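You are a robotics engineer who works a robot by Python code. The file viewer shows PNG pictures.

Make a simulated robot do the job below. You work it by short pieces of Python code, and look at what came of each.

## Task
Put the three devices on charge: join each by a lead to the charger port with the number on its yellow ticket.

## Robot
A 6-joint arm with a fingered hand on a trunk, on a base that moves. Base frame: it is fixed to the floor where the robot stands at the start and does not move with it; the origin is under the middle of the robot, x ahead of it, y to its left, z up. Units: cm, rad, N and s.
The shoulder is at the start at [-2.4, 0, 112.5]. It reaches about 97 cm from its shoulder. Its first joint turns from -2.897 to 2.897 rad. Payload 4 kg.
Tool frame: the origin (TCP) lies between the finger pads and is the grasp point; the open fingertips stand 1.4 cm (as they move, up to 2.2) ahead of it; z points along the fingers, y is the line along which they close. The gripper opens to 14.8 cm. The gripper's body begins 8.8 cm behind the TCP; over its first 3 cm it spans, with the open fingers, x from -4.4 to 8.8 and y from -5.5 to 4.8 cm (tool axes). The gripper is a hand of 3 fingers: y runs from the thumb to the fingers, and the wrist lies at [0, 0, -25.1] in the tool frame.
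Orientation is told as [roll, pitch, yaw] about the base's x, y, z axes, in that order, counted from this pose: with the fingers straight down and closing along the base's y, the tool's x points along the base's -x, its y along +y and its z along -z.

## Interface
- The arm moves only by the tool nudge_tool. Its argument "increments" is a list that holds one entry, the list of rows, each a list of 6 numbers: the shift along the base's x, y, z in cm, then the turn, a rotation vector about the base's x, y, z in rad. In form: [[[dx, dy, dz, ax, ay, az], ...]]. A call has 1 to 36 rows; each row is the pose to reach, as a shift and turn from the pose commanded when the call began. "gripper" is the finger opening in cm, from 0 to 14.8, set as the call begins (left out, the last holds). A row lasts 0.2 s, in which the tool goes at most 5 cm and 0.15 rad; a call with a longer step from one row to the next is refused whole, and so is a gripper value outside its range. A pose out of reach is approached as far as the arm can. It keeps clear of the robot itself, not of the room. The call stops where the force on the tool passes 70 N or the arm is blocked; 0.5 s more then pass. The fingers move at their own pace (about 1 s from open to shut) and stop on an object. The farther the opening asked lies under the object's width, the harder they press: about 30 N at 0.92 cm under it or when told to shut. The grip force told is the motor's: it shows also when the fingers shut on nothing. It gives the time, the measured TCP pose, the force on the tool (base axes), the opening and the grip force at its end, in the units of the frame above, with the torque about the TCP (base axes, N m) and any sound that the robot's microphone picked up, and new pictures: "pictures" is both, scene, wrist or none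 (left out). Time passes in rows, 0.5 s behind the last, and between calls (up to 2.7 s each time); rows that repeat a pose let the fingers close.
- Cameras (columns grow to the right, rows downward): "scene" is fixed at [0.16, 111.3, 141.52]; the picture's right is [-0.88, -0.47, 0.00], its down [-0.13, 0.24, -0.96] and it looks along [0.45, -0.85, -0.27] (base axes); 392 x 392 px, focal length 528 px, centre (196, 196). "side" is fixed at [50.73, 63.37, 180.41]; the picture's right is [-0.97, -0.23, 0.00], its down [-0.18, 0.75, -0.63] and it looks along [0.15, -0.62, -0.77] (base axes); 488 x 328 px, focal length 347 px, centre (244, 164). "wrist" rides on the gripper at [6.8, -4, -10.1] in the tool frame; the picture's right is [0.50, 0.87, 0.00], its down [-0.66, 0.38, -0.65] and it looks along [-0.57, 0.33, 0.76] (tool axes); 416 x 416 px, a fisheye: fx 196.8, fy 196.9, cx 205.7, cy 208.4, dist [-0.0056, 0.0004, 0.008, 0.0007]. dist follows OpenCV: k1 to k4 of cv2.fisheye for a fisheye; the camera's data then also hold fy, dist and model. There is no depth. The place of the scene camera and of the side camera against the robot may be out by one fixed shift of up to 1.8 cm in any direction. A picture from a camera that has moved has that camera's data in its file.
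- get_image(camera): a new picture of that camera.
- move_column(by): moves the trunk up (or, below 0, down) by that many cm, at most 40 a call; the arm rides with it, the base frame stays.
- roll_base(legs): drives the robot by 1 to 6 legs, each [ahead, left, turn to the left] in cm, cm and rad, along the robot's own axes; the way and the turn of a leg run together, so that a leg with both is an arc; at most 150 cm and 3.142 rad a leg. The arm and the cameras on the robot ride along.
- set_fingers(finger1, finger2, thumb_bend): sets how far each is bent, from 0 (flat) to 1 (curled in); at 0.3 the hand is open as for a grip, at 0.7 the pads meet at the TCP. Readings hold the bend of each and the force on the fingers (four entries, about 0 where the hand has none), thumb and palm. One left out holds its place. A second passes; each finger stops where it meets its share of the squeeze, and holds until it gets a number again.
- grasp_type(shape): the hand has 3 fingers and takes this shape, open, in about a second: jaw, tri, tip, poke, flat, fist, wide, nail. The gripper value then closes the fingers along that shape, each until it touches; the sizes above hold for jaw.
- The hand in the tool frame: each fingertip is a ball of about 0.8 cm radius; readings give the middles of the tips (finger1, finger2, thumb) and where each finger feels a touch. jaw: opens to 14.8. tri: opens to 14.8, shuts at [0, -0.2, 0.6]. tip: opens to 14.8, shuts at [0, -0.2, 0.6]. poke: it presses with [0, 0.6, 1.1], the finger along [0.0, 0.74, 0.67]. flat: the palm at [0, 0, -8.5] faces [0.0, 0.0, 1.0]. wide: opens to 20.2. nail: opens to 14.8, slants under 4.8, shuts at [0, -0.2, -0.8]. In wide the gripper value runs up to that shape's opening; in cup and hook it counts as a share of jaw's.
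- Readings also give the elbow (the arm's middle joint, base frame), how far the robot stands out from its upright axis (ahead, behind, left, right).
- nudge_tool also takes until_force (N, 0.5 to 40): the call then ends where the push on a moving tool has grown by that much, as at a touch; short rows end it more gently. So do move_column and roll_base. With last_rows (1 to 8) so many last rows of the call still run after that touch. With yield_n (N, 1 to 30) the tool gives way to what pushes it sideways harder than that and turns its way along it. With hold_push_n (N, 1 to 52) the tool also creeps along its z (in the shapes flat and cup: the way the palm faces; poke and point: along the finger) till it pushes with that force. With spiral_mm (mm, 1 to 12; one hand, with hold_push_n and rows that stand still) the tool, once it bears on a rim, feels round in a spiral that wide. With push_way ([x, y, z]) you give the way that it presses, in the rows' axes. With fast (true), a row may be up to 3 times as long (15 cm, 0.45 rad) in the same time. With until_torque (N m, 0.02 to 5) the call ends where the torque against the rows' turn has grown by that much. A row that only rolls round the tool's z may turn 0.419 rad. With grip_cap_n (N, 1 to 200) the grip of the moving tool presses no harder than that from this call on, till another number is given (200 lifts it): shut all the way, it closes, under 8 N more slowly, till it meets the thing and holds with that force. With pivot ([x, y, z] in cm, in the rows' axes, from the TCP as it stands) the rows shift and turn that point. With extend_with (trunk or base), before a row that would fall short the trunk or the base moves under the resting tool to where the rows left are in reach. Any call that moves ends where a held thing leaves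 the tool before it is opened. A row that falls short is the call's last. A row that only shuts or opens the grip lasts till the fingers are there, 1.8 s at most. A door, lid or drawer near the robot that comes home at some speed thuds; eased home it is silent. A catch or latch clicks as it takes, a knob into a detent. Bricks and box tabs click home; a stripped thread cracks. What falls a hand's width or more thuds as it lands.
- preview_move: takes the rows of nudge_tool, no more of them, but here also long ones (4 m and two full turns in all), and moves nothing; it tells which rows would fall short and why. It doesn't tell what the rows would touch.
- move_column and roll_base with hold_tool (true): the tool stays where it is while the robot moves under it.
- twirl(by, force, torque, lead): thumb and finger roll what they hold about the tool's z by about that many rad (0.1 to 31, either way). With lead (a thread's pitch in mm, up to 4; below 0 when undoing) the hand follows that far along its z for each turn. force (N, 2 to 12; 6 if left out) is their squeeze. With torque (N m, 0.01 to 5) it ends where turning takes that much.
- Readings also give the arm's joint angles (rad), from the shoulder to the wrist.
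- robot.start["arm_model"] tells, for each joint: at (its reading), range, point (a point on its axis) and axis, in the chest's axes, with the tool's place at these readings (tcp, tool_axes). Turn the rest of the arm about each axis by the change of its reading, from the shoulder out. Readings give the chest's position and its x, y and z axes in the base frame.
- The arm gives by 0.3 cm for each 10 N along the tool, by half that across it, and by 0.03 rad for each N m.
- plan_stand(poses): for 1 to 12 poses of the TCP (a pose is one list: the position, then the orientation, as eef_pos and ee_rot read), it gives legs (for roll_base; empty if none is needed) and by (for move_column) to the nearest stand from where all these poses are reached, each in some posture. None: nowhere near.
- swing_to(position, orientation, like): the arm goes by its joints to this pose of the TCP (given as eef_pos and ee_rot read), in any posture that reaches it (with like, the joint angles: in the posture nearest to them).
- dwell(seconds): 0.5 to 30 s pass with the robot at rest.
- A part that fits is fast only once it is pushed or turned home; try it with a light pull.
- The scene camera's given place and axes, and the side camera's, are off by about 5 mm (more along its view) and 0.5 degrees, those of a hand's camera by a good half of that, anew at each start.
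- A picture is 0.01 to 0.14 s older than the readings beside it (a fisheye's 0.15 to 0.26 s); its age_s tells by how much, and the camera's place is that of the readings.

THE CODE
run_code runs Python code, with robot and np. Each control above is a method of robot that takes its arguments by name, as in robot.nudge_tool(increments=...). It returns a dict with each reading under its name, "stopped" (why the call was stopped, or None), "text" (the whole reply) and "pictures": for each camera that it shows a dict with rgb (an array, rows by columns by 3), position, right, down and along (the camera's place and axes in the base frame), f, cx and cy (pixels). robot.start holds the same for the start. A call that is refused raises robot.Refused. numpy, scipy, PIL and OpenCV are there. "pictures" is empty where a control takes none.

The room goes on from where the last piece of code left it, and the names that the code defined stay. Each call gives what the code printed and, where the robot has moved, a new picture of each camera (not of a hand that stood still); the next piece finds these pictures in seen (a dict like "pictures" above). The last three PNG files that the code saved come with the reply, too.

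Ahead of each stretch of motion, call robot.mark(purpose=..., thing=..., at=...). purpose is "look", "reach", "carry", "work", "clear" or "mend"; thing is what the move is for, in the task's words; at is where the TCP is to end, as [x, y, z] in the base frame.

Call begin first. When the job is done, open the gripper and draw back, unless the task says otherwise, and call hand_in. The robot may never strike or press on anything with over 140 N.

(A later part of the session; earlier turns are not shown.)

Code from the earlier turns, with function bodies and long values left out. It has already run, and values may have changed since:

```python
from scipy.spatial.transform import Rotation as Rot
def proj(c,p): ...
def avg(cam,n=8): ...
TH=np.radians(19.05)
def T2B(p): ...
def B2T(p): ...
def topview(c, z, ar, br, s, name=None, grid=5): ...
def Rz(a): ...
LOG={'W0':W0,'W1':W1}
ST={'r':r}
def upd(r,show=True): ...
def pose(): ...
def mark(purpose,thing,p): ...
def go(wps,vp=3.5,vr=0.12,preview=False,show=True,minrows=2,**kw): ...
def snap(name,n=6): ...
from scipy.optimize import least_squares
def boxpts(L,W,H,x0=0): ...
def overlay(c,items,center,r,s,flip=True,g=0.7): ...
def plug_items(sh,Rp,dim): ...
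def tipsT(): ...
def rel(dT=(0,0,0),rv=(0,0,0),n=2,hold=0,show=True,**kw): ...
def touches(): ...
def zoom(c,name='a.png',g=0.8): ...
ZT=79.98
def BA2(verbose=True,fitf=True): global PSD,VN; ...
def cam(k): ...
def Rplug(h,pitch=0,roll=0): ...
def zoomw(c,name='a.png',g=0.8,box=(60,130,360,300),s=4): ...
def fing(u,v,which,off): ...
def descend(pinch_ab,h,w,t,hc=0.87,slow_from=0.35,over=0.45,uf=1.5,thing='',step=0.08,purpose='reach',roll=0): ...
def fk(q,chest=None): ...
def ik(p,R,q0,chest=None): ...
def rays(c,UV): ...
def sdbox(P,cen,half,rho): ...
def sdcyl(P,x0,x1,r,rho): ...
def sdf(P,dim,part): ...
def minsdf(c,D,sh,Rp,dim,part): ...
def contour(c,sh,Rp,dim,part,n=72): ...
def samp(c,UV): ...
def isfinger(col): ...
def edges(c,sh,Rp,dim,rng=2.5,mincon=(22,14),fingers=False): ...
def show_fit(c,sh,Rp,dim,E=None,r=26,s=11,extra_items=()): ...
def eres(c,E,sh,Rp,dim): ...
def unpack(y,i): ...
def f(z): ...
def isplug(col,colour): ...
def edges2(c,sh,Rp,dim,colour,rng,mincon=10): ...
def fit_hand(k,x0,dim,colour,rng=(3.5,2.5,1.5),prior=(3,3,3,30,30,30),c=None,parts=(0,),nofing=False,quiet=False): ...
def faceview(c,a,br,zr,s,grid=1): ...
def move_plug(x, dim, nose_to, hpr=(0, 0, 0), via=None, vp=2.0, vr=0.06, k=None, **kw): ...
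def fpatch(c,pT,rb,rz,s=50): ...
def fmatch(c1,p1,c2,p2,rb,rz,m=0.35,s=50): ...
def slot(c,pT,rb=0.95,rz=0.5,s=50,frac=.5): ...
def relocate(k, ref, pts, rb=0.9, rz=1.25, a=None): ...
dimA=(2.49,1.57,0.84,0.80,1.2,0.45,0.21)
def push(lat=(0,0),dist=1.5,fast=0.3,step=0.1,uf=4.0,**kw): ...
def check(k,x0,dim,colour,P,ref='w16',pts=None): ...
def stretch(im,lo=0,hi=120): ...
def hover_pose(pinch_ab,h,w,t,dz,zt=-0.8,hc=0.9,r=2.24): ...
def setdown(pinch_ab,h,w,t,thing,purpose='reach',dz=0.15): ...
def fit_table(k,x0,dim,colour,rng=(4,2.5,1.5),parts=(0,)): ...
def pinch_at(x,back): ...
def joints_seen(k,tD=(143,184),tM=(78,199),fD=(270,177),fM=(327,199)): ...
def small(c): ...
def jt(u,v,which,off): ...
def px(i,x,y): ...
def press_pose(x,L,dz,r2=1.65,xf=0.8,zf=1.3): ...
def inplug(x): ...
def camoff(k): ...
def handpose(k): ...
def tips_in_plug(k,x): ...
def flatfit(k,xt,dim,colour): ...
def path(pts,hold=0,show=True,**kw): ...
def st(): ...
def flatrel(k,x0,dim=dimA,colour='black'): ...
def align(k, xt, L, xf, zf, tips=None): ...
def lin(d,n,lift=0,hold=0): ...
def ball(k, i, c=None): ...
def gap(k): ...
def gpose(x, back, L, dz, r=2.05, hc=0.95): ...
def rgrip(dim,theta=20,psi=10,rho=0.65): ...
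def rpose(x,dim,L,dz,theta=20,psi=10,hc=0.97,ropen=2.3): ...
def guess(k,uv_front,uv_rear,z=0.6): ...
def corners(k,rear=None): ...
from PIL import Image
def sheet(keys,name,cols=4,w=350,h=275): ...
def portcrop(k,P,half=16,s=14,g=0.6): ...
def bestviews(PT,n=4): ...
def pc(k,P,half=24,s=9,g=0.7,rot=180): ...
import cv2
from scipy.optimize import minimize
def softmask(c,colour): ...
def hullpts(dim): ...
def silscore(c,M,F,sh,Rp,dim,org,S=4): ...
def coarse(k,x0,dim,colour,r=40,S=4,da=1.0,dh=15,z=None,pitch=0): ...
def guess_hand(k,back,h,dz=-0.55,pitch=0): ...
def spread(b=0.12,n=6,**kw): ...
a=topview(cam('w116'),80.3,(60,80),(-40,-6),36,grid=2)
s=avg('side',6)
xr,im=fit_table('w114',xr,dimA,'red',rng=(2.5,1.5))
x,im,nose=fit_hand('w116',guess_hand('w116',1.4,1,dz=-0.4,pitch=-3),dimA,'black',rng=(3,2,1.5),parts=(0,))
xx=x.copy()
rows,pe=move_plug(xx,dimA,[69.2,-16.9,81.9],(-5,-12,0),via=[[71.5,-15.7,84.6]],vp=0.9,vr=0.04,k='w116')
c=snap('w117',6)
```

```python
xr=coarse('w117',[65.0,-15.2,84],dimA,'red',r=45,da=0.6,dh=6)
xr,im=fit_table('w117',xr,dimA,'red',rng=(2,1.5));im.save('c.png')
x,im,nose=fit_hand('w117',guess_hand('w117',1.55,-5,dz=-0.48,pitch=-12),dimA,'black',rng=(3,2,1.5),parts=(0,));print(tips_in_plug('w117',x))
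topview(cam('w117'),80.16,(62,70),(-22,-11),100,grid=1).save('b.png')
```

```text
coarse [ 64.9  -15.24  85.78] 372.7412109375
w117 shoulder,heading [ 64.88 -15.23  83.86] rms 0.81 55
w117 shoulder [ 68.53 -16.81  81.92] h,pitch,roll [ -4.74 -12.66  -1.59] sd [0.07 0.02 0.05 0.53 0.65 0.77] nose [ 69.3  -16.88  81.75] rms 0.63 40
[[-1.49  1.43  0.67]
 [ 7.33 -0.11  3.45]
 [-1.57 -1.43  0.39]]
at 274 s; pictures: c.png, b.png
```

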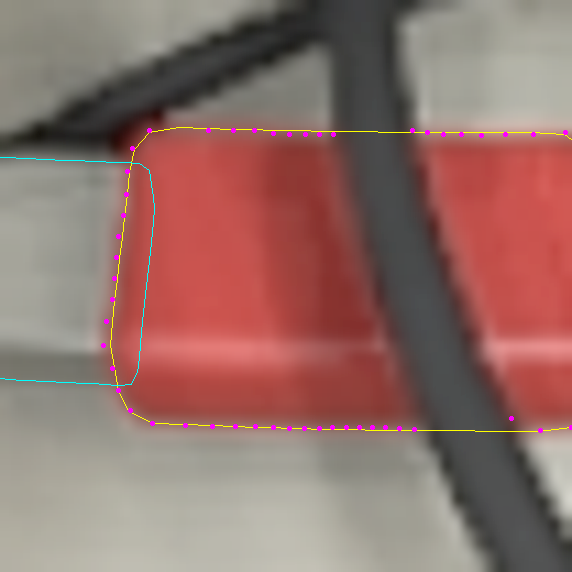

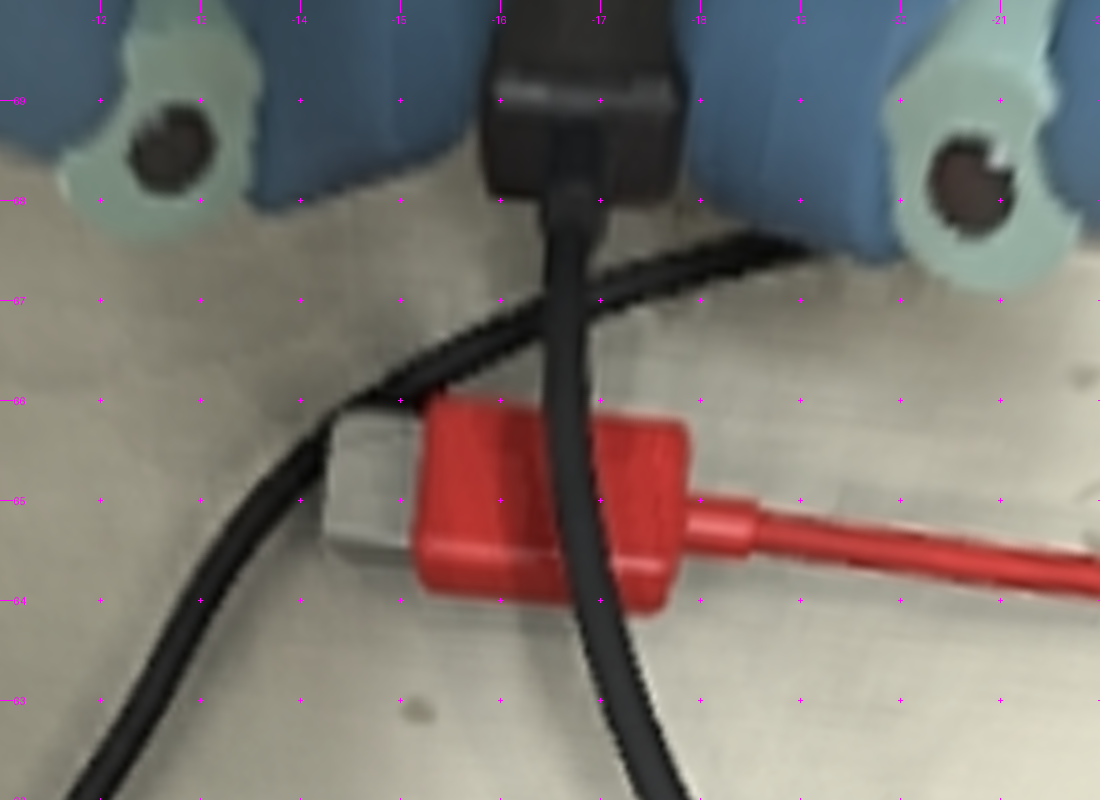

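```python
rows,pe=move_plug(x,dimA,[67.69,-12.51,81.45],(42,-15,0),vp=0.9,vr=0.1,k='w117')
mark('carry','black lead, USB plug',pe);print(len(rows))
r=upd(robot.nudge_tool(increments=[rows]));st();print(tipsT())
c=snap('w118',6);zoom(c,'a.png')
x,im,nose=fit_hand('w118',guess_hand('w118',1.55,42,dz=-0.48,pitch=-15),dimA,'black',rng=(3,2,1.5),parts=(0,));print(tips_in_plug('w118',x))
xr=coarse('w118',xr,dimA,'red',r=45,da=0.4,dh=6)
xr,im=fit_table('w118',xr,dimA,'red',rng=(2,1.5));im.save('c.png')
topview(cam('w118'),80.16,(61,71),(-21,-9),90,grid=1).save('b.png')
```

```text
11
t 276.3 stop None TCP_T [ 66.8  -13.44  81.94] rot [0.12, -0.117, 0.525] F_T [-0.6  0.1 -0.5] tq [-0.01, 0.0, -0.02]
   bend [0.71, 0.28, 1.0] ff [4.7, 0.0, 0.1, 0.0, 4.7, 0.0] tips [[1.31, 0.79, -0.9], [-7.39, 4.14, 0.1], [0.01, -1.77, -0.79]] gf 4.9 q [0.044, 0.279, 0.0, 1.763, 0.213, 0.806, -1.962]
    {'touch': [[1.15, 0.1, -0.28], None, [0.35, -1.17, -0.64]], "joints allow a turn about the tool's z of": [4.887, -1.047]}
   dist 2.87 r [1.53 8.47 1.77] n0 [-0.16 -0.69  0.62] n2 [0.34 0.6  0.15]
[[ 65.28 -13.05  82.77]
 [ 73.17  -8.    83.2 ]
 [ 67.08 -15.27  82.51]]
w118 shoulder [ 67.2  -13.07  81.63] h,pitch,roll [ 41.63 -13.52  -0.64] sd [0.06 0.06 0.06 0.49 0.81 0.87] nose [ 67.78 -12.56  81.44] rms 1.22 42
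[[-1.58  1.44  0.75]
 [ 7.31 -0.04  3.34]
 [-1.65 -1.41  0.44]]
coarse [ 65.15 -15.38  81.16] 509.8271484375
w118 shoulder,heading [ 65.08 -15.37  83.92] rms 0.92 57
at 276 s; pictures: scene, wrist, side, a.png, c.png, b.png
```

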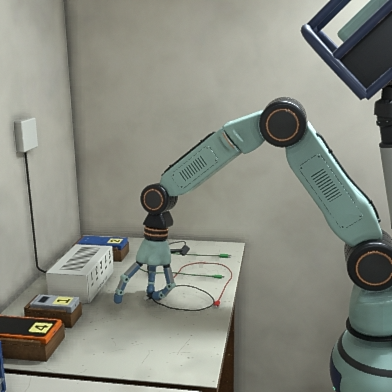

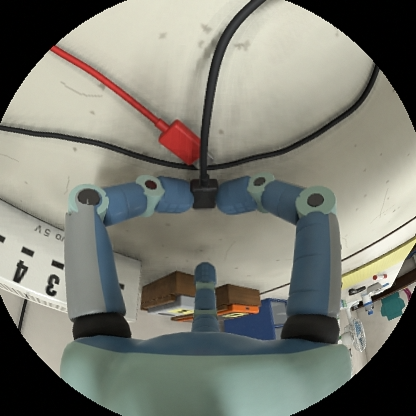

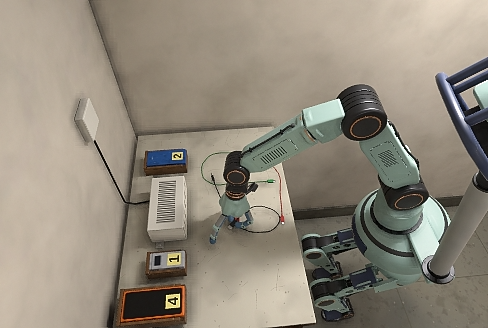

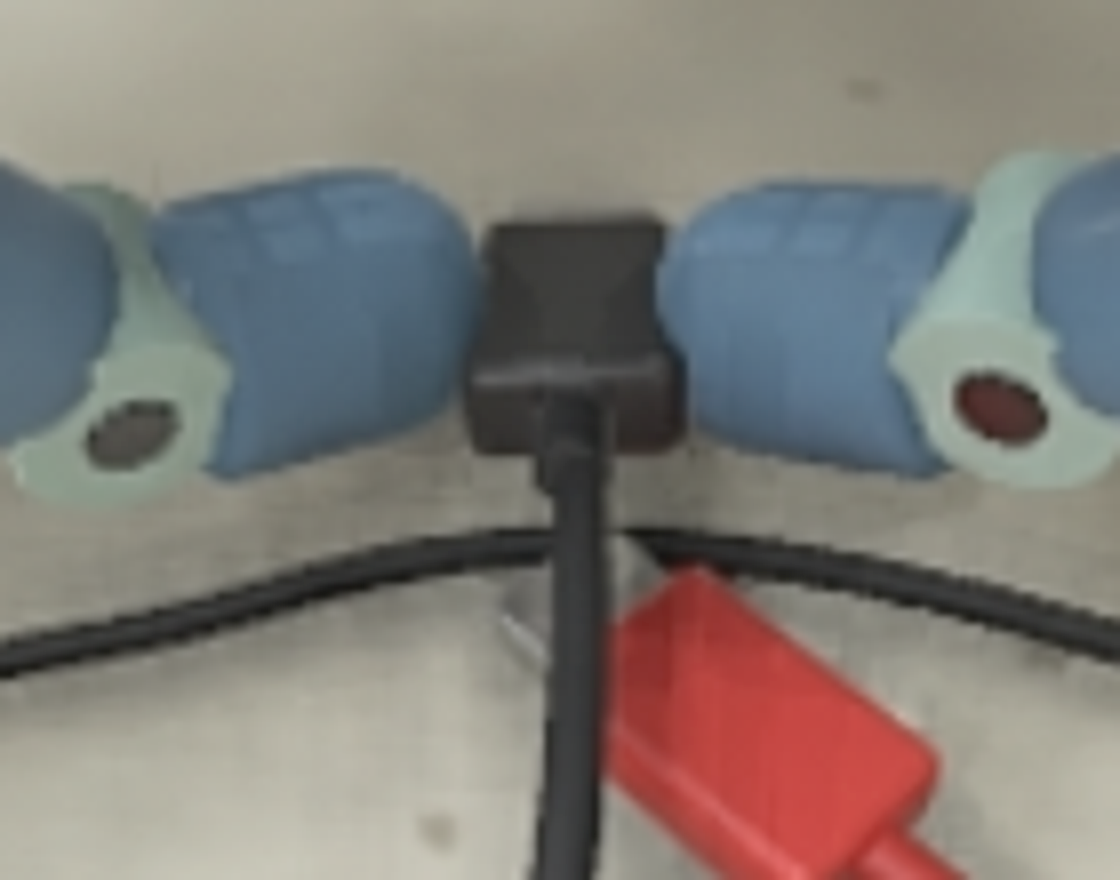

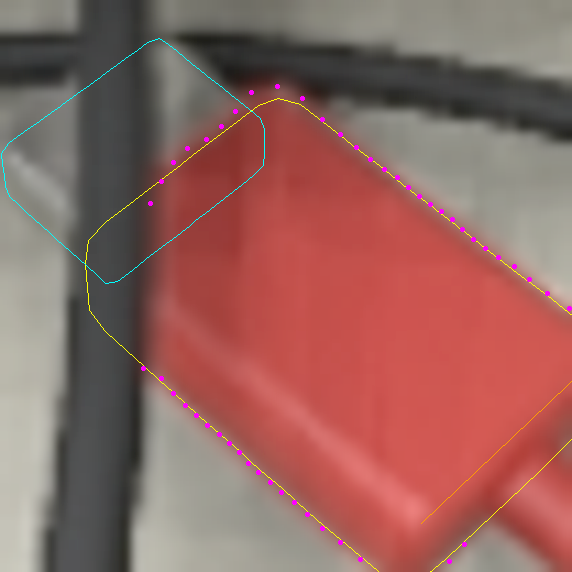

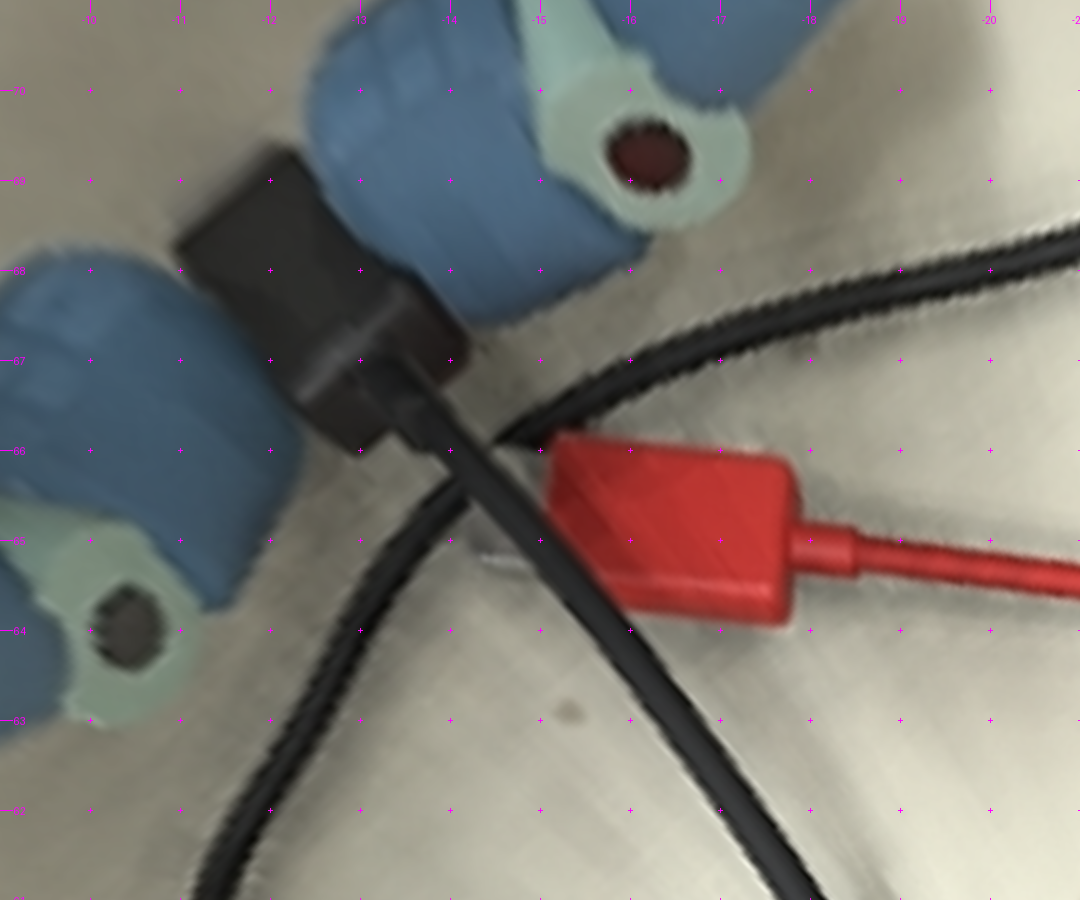

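```python
rows,pe=move_plug(x,dimA,[67.81,-12.46,80.2],(42,-15.5,0),vp=0.25,vr=0.03,k='w118')
mark('carry','black lead, USB plug',pe);print(len(rows))
r=upd(robot.nudge_tool(increments=[rows],until_force=2.5));st();print(tipsT())
c=snap('w119',6);zoom(c,'a.png')
x,im,nose=fit_hand('w119',guess_hand('w119',1.6,42,dz=-0.55,pitch=-15),dimA,'black',rng=(3,2,1.5),parts=(0,));print(tips_in_plug('w119',x));im.save('b.png')
```

```text
7
t 278.2 stop None TCP_T [ 66.98 -13.07  80.63] rot [0.111, -0.086, 0.529] F_T [ 0.19 -0.07  0.9 ] tq [0.0, 0.0, 0.0]
   bend [0.71, 0.28, 1.0] ff [4.5, 0.0, 0.1, 0.0, 4.8, 0.0] tips [[1.31, 0.79, -0.9], [-7.39, 4.14, 0.1], [0.01, -1.77, -0.79]] gf 4.5 q [0.031, 0.314, 0.0, 1.74, 0.185, 0.82, -1.929]
    {'touch': [[1.11, 0.0, -0.32], None, [0.39, -1.29, -0.73]], "joints allow a turn about the tool's z of": [4.887, -1.047]}
   dist 2.87 r [1.53 8.47 1.77] n0 [-0.2  -0.79  0.58] n2 [0.38 0.48 0.06]
[[ 65.49 -12.67  81.5 ]
 [ 73.37  -7.59  81.62]
 [ 67.28 -14.89  81.22]]
w119 shoulder [ 67.39 -12.83  80.4 ] h,pitch,roll [ 42.48 -11.56  -4.6 ] sd [0.07 0.07 0.08 0.53 1.26 1.28] nose [ 67.97 -12.3   80.24] rms 1.47 36
[[-1.66  1.37  1.02]
 [ 7.37 -0.38  2.86]
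 [-1.78 -1.45  0.48]]
at 278 s; pictures: scene, wrist, side, a.png, b.png
```

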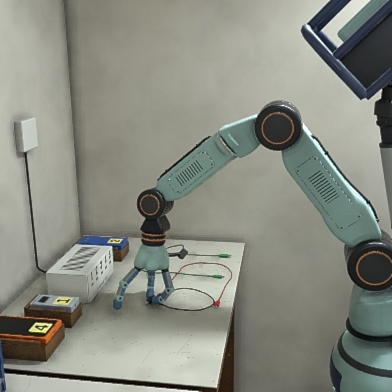

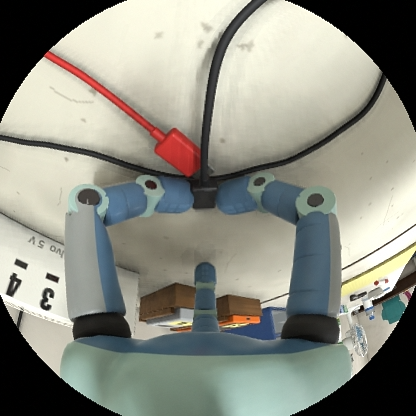

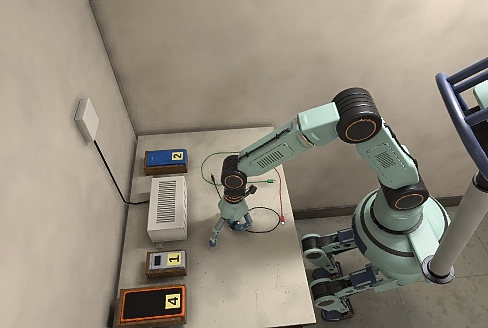

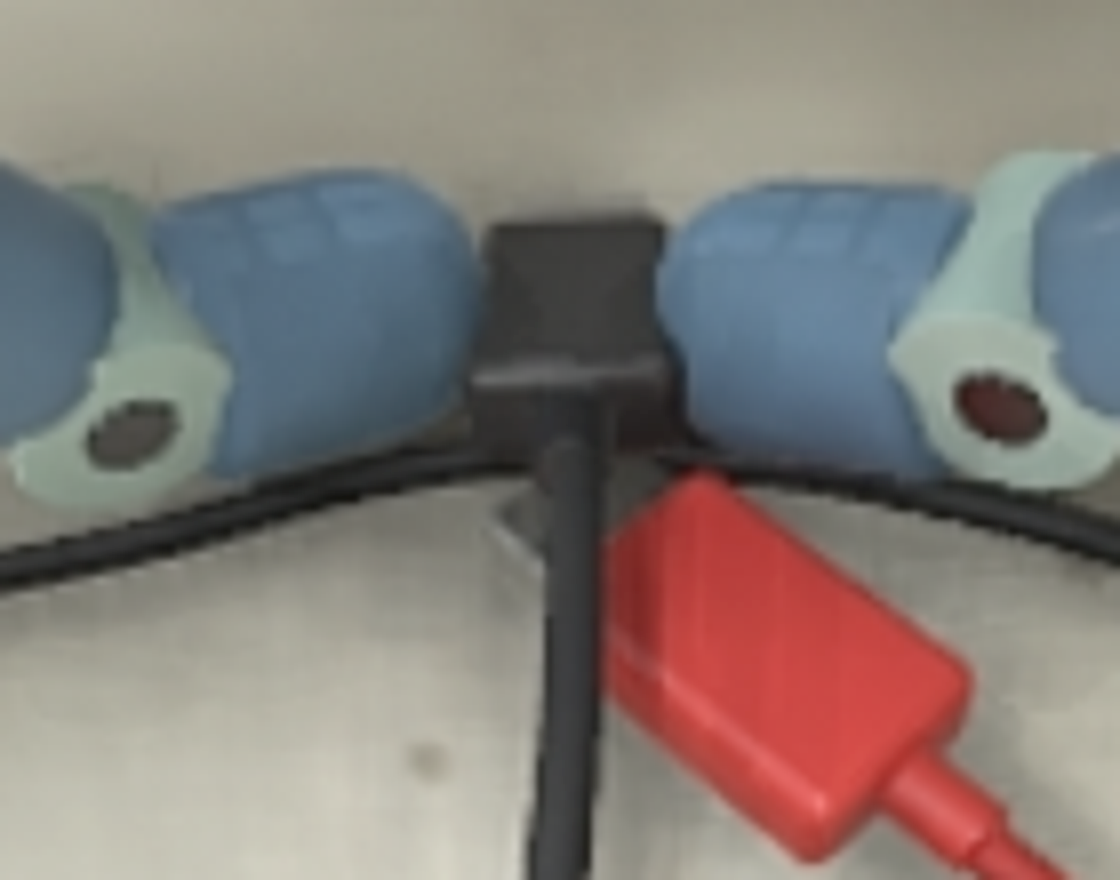

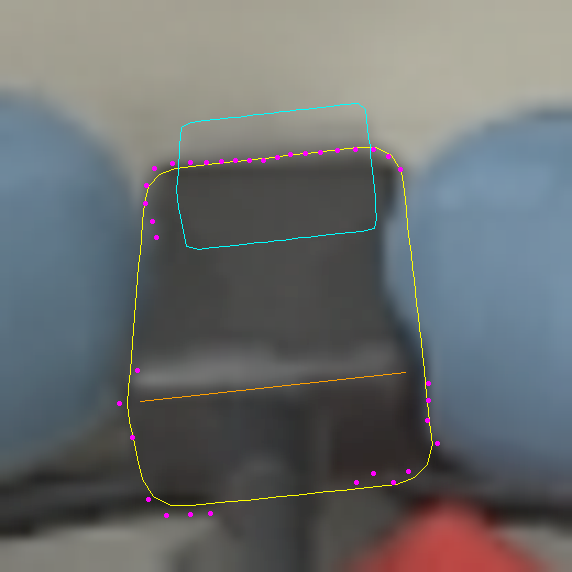

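```python
def carry_pose(x,k0,k1):
    p0,R0h=handpose(k0);p1,R1h=handpose(k1);dR=R1h@R0h.T
    sh=p1+dR@(T2B(x[:3])-p0);Rp=dR@Rplug(*x[3:6]);e=Rot.from_matrix(Rz(-TH)@Rp).as_euler('ZYX',degrees=True)
    return np.r_[B2T(sh),e[0],-e[1],e[2]]
x118=np.array([67.2,-13.07,81.63,41.63,-13.52,-0.64])
xb=carry_pose(x118,'w118','w119');print(xb)
xr,im=fit_table('w119',xr,dimA,'red',rng=(3,2,1.5));im.save('c.png')
Rr=Rplug(xr[2]);shr=T2B([xr[0],xr[1],ZT+.42])
for q in ([0.85,-0.6,0.225],[0.05,-0.785,0.42],[0.85,0.6,0.225]):
    print(((shr+Rr@np.array(q))-T2B(xb[:3]))@Rplug(*xb[3:6]))
print('nose low edge z',(T2B(xb[:3])+Rplug(*xb[3:6])@[0.8,0,-0.225])[2]-ZT)
```

```text
[ 67.3  -12.92  80.48  41.7  -15.51  -0.07]
w119 shoulder,heading [ 65.23 -15.26  84.07] rms 1.38 59
[-2.03 -0.24 -0.42]
[-2.54 -0.91 -0.36]
[-2.81  0.65 -0.63]
nose low edge z 0.07302419511249525
at 278 s; pictures: c.png
```

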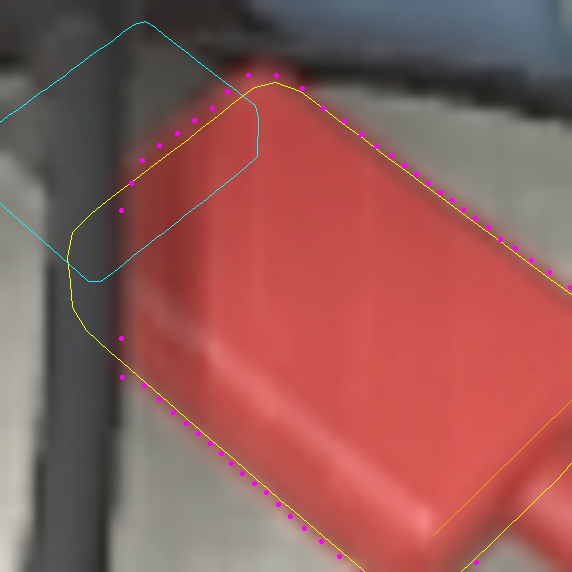

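```python
p,R=pose();mark('clear','black lead, USB plug',p+[0,0,2.6])
r=path([[0,0,0],[0,0,0],[0,0,0],[0,0,0.4],[0,0,1.2],[0,0,2.1],[0,0,2.6]],gripper=3.6,grip_cap_n=200);print(tipsT())
c=snap('w120',4);zoom(c,'a.png')
```

```text
t 280.0 stop None TCP_T [ 66.92 -13.31  83.25] rot [0.111, -0.086, 0.529] F_T [-0.32  0.   -0.7 ] tq [0.02, -0.01, -0.02]
   bend [0.66, 0.65, 0.53] ff [0.1, 0.0, 0.1, 0.0, 0.0, 0.0] tips [[2.08, 1.17, -0.8], [-2.27, 1.23, -0.81], [0.01, -2.59, -0.76]] gf 0.1 q [0.033, 0.276, 0.0, 1.719, 0.176, 0.878, -1.916]
    {"joints allow a turn about the tool's z of": [4.887, -1.047]}
[[ 64.6  -12.68  83.99]
 [ 68.84 -11.77  84.38]
 [ 67.39 -15.93  83.72]]
at 280 s; pictures: scene, wrist, side, a.png
```

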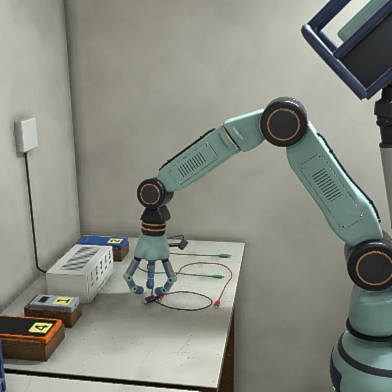

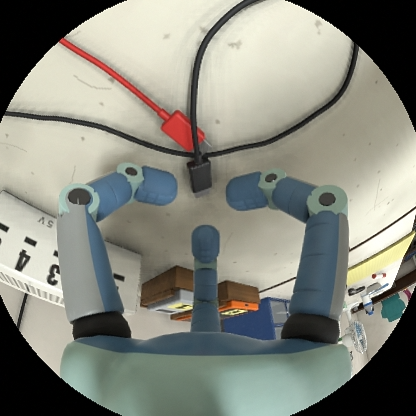

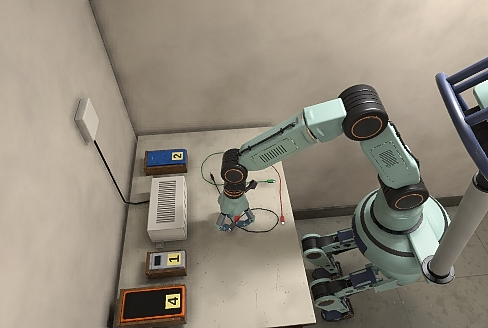

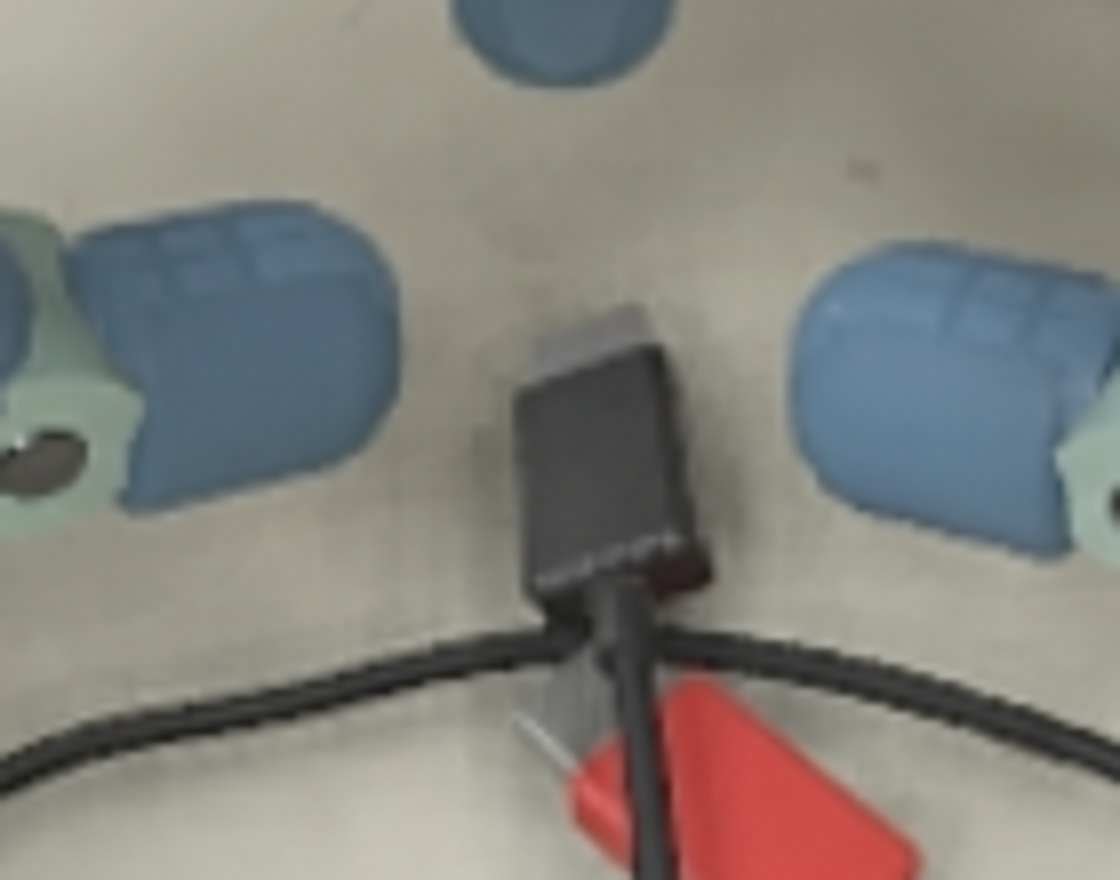

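```python
def coarse6(k,x0,dim,colour,r=36,S=4,step=(.25,.25,.15,6,5,8),prior=(3,3,.4,40,30,40)):
    c=cam(k);x0=np.array(x0,float)
    u,v=np.round(proj(c,T2B(x0[:3])-Rplug(*x0[3:6])[:,0]*dim[0]/2)).astype(int);org=np.array([max(u-r,0),max(v-r,0)])
    cr=lambda A:cv2.resize(A[org[1]:v+r,org[0]:u+r].astype(np.float32),None,fx=S,fy=S,interpolation=cv2.INTER_LINEAR)
    M=cr(softmask(c,colour));F=cr(isfinger(c['rgb'].astype(float))*1.0)
    f=lambda x:-silscore(c,M,F,T2B(x[:3]),Rplug(*x[3:6]),dim,org,S)+3*np.sum(((x-x0)/prior)**2)
    x=x0
    for i in range(3):
        s=minimize(f,x,method='Nelder-Mead',options=dict(initial_simplex=np.vstack([x,x+np.diag(step)*(-1)**i]),xatol=.01,fatol=.05));x=s.x
    print('coarse6',x,-s.fun);return x
xc=coarse6('w120',[68.3,-12.4,80.6,45,-5,-15],dimA,'black')
x,im,nose=fit_hand('w120',xc,dimA,'black',rng=(2,1.5),parts=(0,1));im.save('a.png')
for q in ([0,.785,-.42],[0,-.785,-.42],[-2.49,.785,-.42],[-2.49,-.785,-.42],[-3,0,-.25],[.8,.6,-.225]):print(q,B2T(T2B(x[:3])+Rplug(*x[3:6])@q)-[0,0,ZT])
topview(cam('w120'),80.16,(58,72),(-22,-6),70,grid=1).save('b.png')
```

```text
coarse6 [ 67.56 -12.79  80.77  46.11  13.01   0.99] 310.7426306569651
w120 shoulder [ 67.39 -12.96  81.11] h,pitch,roll [45.45 18.1   1.79] sd [0.03 0.03 0.05 0.44 1.94 2.04] nose [ 67.93 -12.42  81.36] rms 1.95 64
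[0, 0.785, -0.42] [ 66.91 -12.31   0.76]
[0, -0.785, -0.42] [ 68.04 -13.4    0.71]
[-2.49, 0.785, -0.42] [ 65.25 -14.    -0.01]
[-2.49, -0.785, -0.42] [ 66.38 -15.09  -0.06]
[-3, 0, -0.25] [ 65.44 -14.93  -0.03]
[0.8, 0.6, -0.225] [ 67.54 -11.95   1.19]
at 280 s; pictures: a.png, b.png
```

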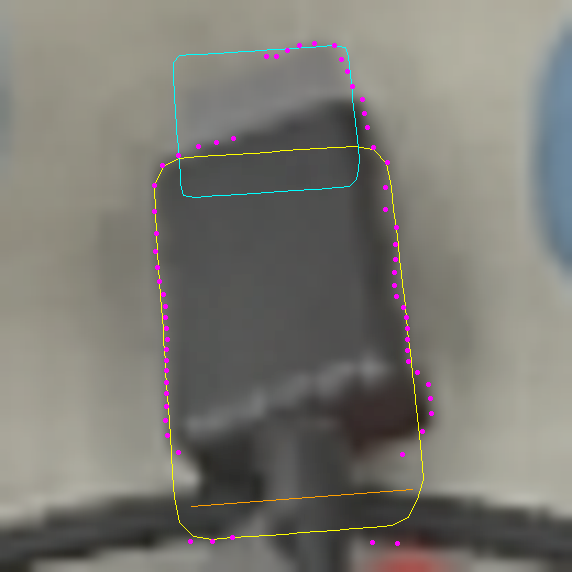

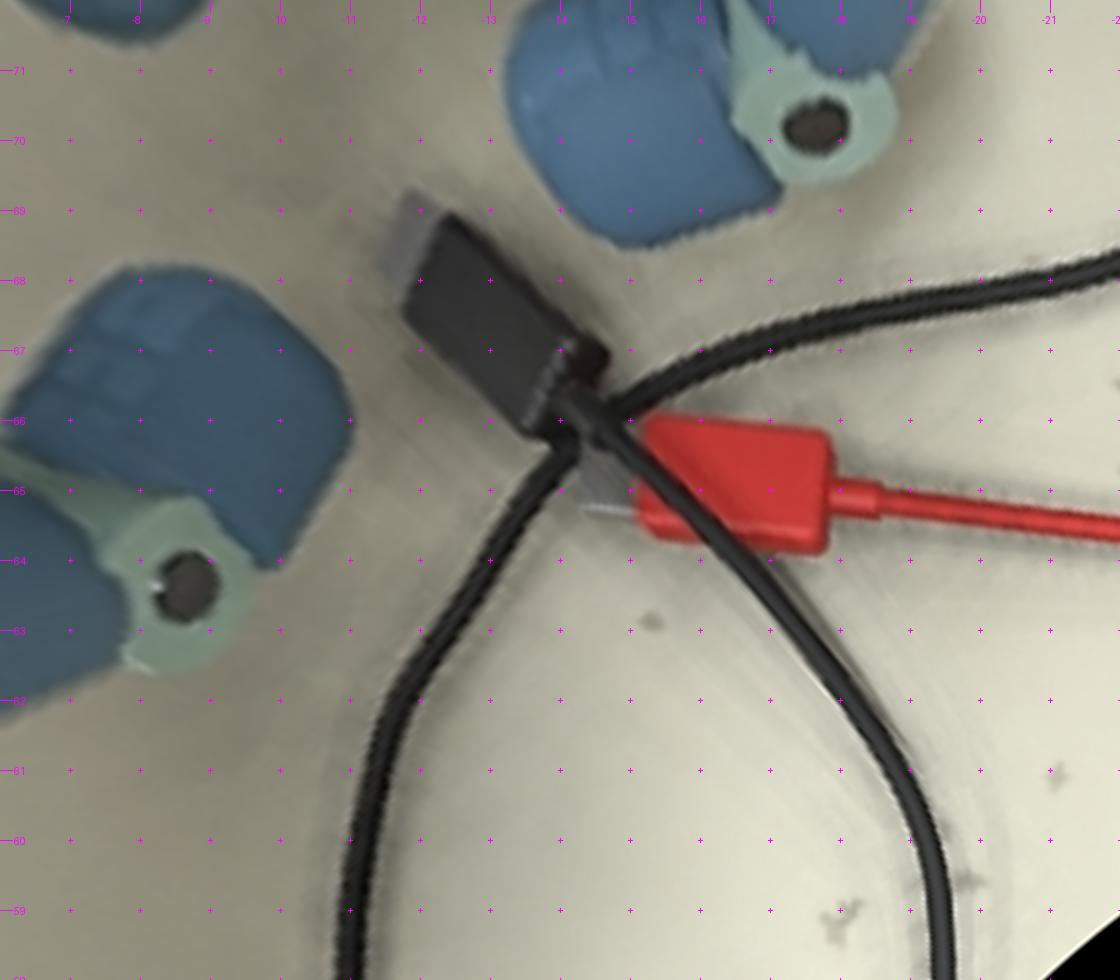

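```python
def zpx(X_,Y_):return np.array([416-(140+X_/8)-.5,416-(180+Y_/8)-.5])
def pnp(k,pairs,x0,prior=(3,3,.5,30,30,30)):
    c=cam(k);Q=np.array([p[0] for p in pairs],float);U=np.array([zpx(*p[1]) for p in pairs]);x0=np.array(x0,float)
    f=lambda x:np.r_[((proj(c,T2B(x[:3])+Q@Rplug(*x[3:6]).T)-U)/.5).ravel(),(x-x0)/prior]
    s=least_squares(f,x0,x_scale=[.1,.1,.1,2,2,2]);print(s.x,np.round(s.fun[:-6]*.5,1));return s.x
pr=[([-.05,.73,.38],(515,397)),([-.05,-.73,.38],(660,343)),([-2.42,.72,.38],(533,588)),([-2.42,-.72,.38],(683,537)),([-2.44,-.73,-.36],(712,580)),([.8,.58,.225],(535,345)),([.8,-.58,.225],(640,305))]
xc=pnp('w120',pr,[67.8,-12.6,80.6,45,-8,-20])
x,im,nose=fit_hand('w120',xc,dimA,'black',rng=(1.5,1.2),parts=(0,1));im.save('a.png')
for q in ([0,.785,-.42],[0,-.785,-.42],[-2.49,.785,-.42],[-2.49,-.785,-.42],[-3,0,-.25],[.8,.6,-.225]):print(q,B2T(T2B(x[:3])+Rplug(*x[3:6])@q)-[0,0,ZT])
```

```text
[ 67.88 -12.58  80.46  45.62  -2.62 -21.68] [-0.5 -0.   0.5 -0.4  0.3  0.2 -0.   0.2 -0.4 -0.4 -0.   0.2  0.1  0.2]
w120 shoulder [ 67.88 -12.51  80.52] h,pitch,roll [ 45.19   1.41 -17.11] sd [0.05 0.04 0.06 0.36 1.05 1.68] nose [ 68.44 -11.94  80.54] rms 1.26 73
[0, 0.785, -0.42] [ 67.44 -12.06  -0.09]
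[0, -0.785, -0.42] [ 68.5  -13.12   0.37]
[-2.49, 0.785, -0.42] [ 65.69 -13.83  -0.16]
[-2.49, -0.785, -0.42] [ 66.75 -14.89   0.31]
[-3, 0, -0.25] [ 65.82 -14.69   0.22]
[0.8, 0.6, -0.225] [ 68.09 -11.58   0.17]
at 280 s; pictures: a.png
```

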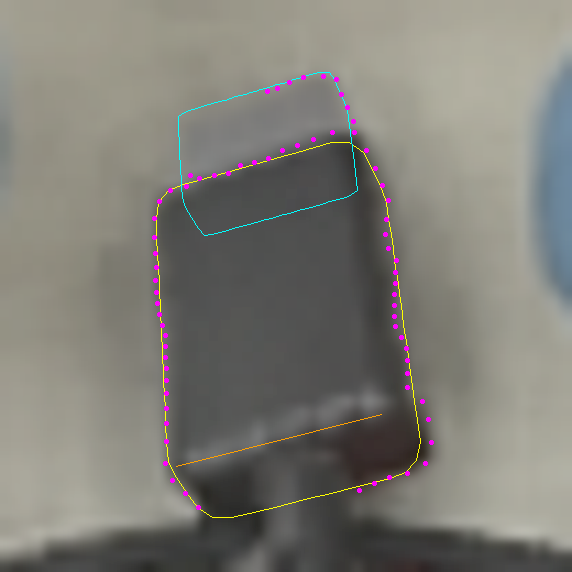

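```python
x=[67.85,-12.55,45.4]
pe,Rh=hover_pose(pinch_at(x,1.45),45,1.57,25,0.15,r=2.3);mark('mend','black lead, USB plug',pe)
r=go([(pe+[0,0,1.2],Rh),(pe,Rh)],vp=0.6,vr=0.07,gripper=3.0)
c=snap('w121',3);zoom(c,'a.png');print(tipsT(),touches())
```

```text
t 282.2 stop None TCP_T [ 67.67 -12.54  80.67] rot [0.227, -0.373, 0.552] F_T [-0.1  -0.28  0.4 ] tq [0.01, 0.02, 0.0]
   bend [0.67, 0.67, 0.55] ff [0.1, 0.1, 0.0, 0.1, 0.1, 0.0] tips [[1.94, 1.1, -0.82], [-2.0, 1.16, -0.84], [-0.04, -2.23, -0.74]] gf 0.1 q [0.122, 0.244, 0.0, 1.937, 0.705, 0.581, -2.522]
    {"joints allow a turn about the tool's z of": [5.411, -0.524]}
[[ 65.35 -12.15  80.94]
 [ 68.9  -11.3   82.4 ]
 [ 68.14 -14.83  80.89]] []
at 282 s; pictures: scene, wrist, side, a.png
```

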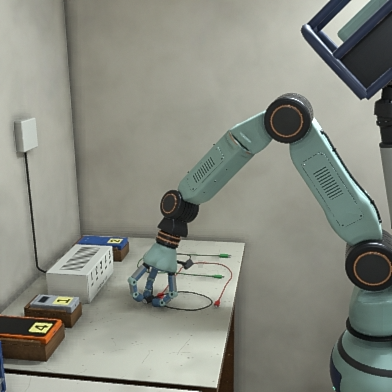

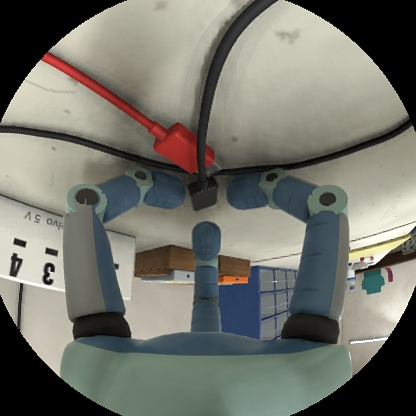

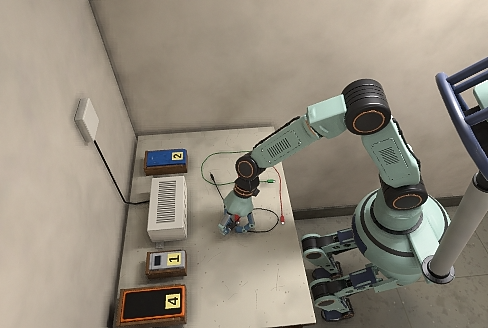

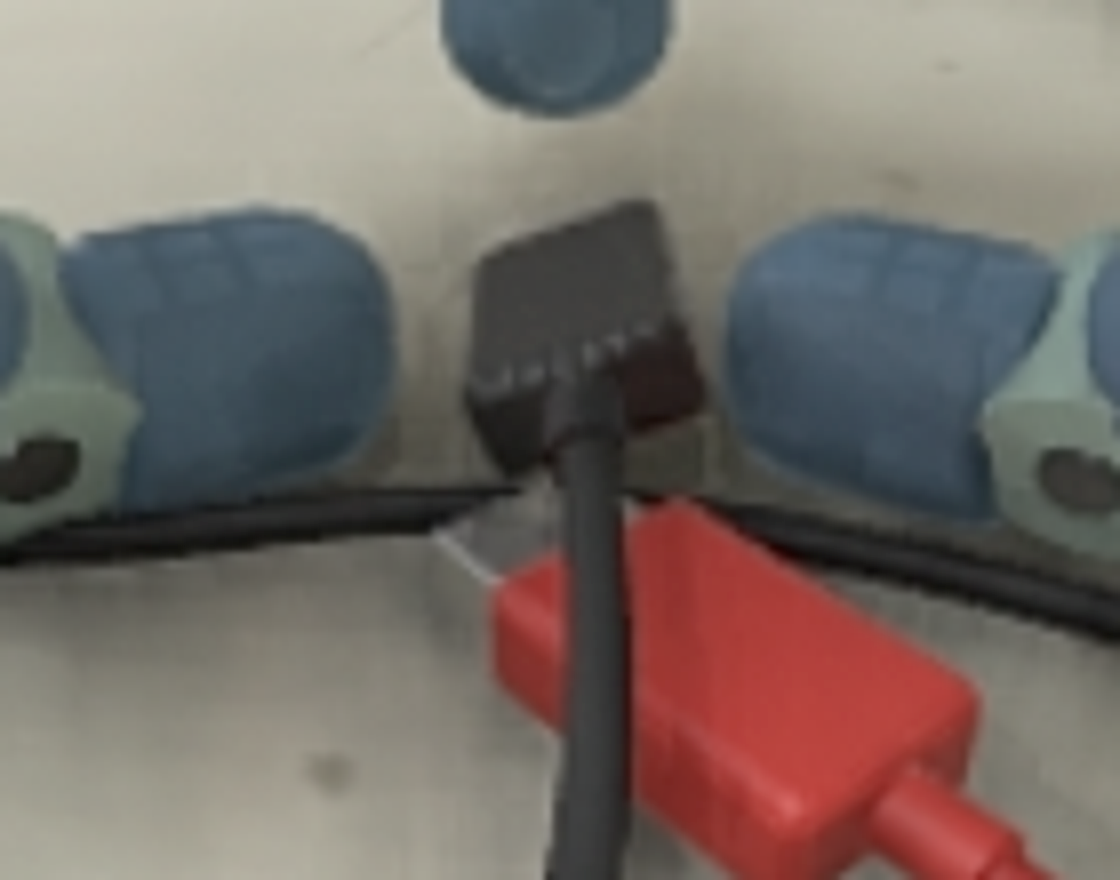

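```python
r=rel(n=3,hold_push_n=2.5,push_way=[0,0,-1],show=False)
r=rel(n=8,gripper=1.1,grip_cap_n=8,hold_push_n=3,push_way=[0,0,-1]);st();print(tipsT(),touches())
c=snap('w122',4);zoom(c,'a.png')
```

```text
t 285.1 stop None TCP_T [ 67.61 -12.7   80.41] rot [0.227, -0.371, 0.552] F_T [0.79 0.15 2.5 ] tq [-0.05, 0.06, -0.01]
   bend [0.72, 0.74, 0.59] ff [7.0, 4.2, 0.1, 0.0, 7.0, 0.0] tips [[1.24, 0.86, -0.97], [-0.92, 0.47, -0.95], [-0.02, -1.58, -0.92]] gf 8.1 q [0.122, 0.251, 0.0, 1.939, 0.71, 0.576, -2.531]
    {'mean force': [-0.49, -0.34, 1.74], 'touch': [[0.87, 0.44, -0.7], [-0.3, 0.38, -0.28], [0.27, -1.21, -0.73]], "joints allow a turn about the tool's z of": [5.411, -0.349]}
   dist 2.75 r [1.51 1.03 1.58] n0 [-0.37 -0.42  0.27] n2 [0.29 0.37 0.19]
[[ 65.94 -12.44  81.02]
 [ 68.03 -12.36  81.7 ]
 [ 67.81 -14.45  80.92]] [[66.48, -12.68, 80.82], [67.69, -12.37, 80.85], [67.5, -14.1, 80.72]]
at 285 s; pictures: scene, wrist, side, a.png
```

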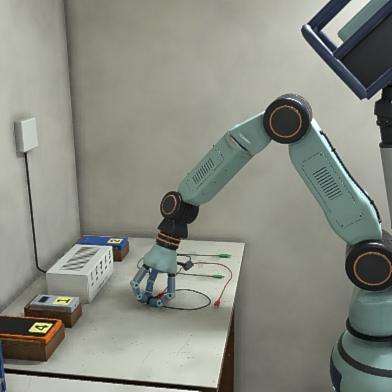

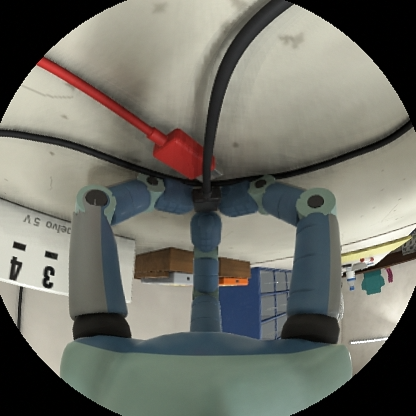

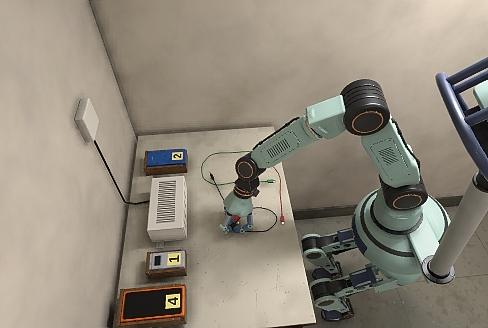

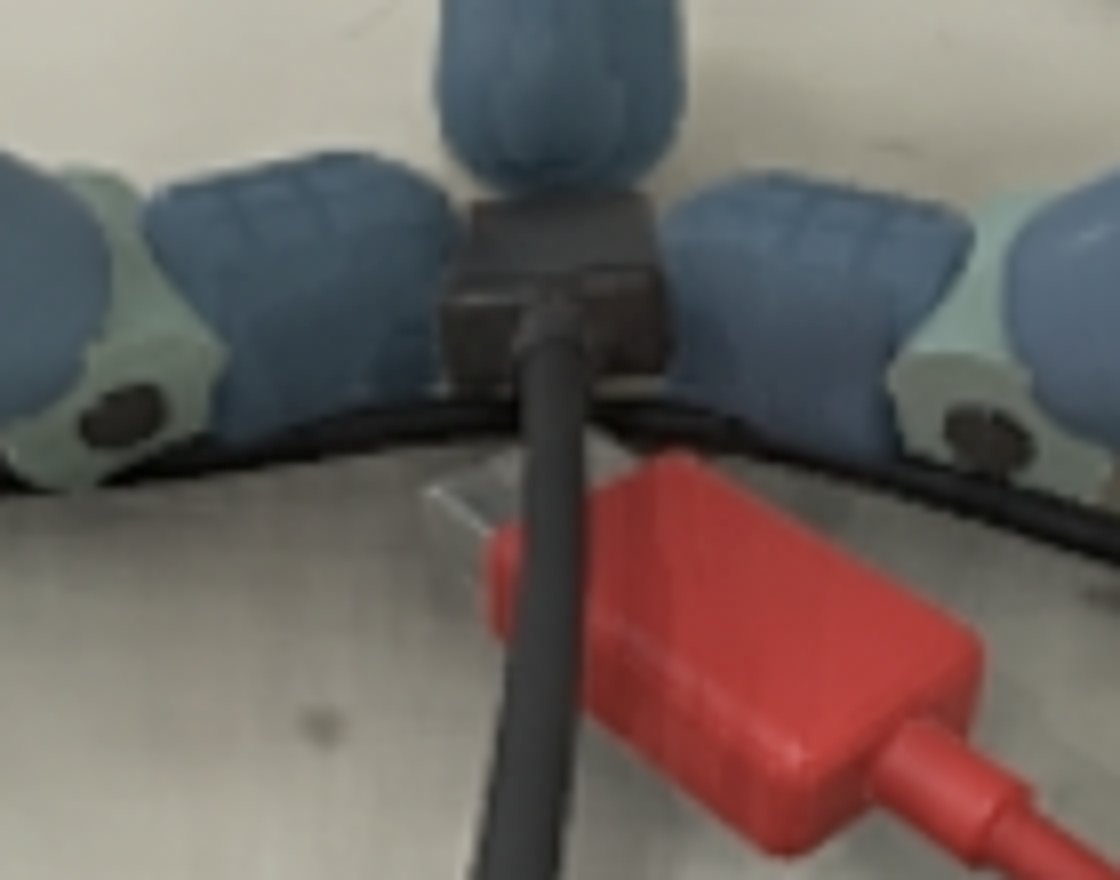

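```python
p,R=pose();mark('carry','black lead, USB plug',p+T2B([1.5,0.3,2.0]))
r=path([[0,0,0.3],[0.1,0,0.9],[0.7,0.15,1.6],[1.5,0.3,2.0]]);st();print(tipsT(),touches())
c=snap('w123',5);zoom(c,'a.png')
x,im,nose=fit_hand('w123',guess_hand('w123',1.6,45,dz=-0.4,pitch=-12),dimA,'black',rng=(3,2,1.5),parts=(0,));print(tips_in_plug('w123',x));im.save('b.png')
```

```text
t 286.4 stop None TCP_T [ 69.16 -12.37  82.3 ] rot [0.227, -0.371, 0.552] F_T [ 0.85  0.02 -0.3 ] tq [-0.01, -0.02, -0.05]
   bend [0.71, 0.74, 0.59] ff [5.6, 3.0, 0.0, 0.0, 5.6, 0.1] tips [[1.24, 0.86, -0.97], [-0.92, 0.47, -0.95], [-0.04, -1.57, -0.81]] gf 5.3 q [0.115, 0.248, 0.0, 1.873, 0.644, 0.627, -2.443]
    {'touch': [[0.98, 0.45, -0.69], [-0.43, 0.35, -0.33], [0.29, -1.11, -0.78]], "joints allow a turn about the tool's z of": [5.411, -0.524]}
   dist 2.75 r [1.51 1.03 1.57] n0 [-0.26 -0.41  0.28] n2 [0.33 0.46 0.03]
[[ 67.49 -12.11  82.91]
 [ 69.58 -12.03  83.59]
 [ 69.41 -14.07  82.72]] [[67.93, -12.35, 82.67], [69.35, -12.05, 82.83], [68.99, -13.7, 82.67]]
w123 shoulder [ 69.18 -12.16  82.48] h,pitch,roll [45.48 -9.87 -6.02] sd [0.05 0.05 0.03 0.39 0.56 0.86] nose [ 69.74 -11.59  82.34] rms 0.97 41
[[-1.36  1.32  0.41]
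 [ 0.02 -0.2   1.19]
 [-1.37 -1.39 -0.08]]
at 286 s; pictures: scene, wrist, side, a.png, b.png
```

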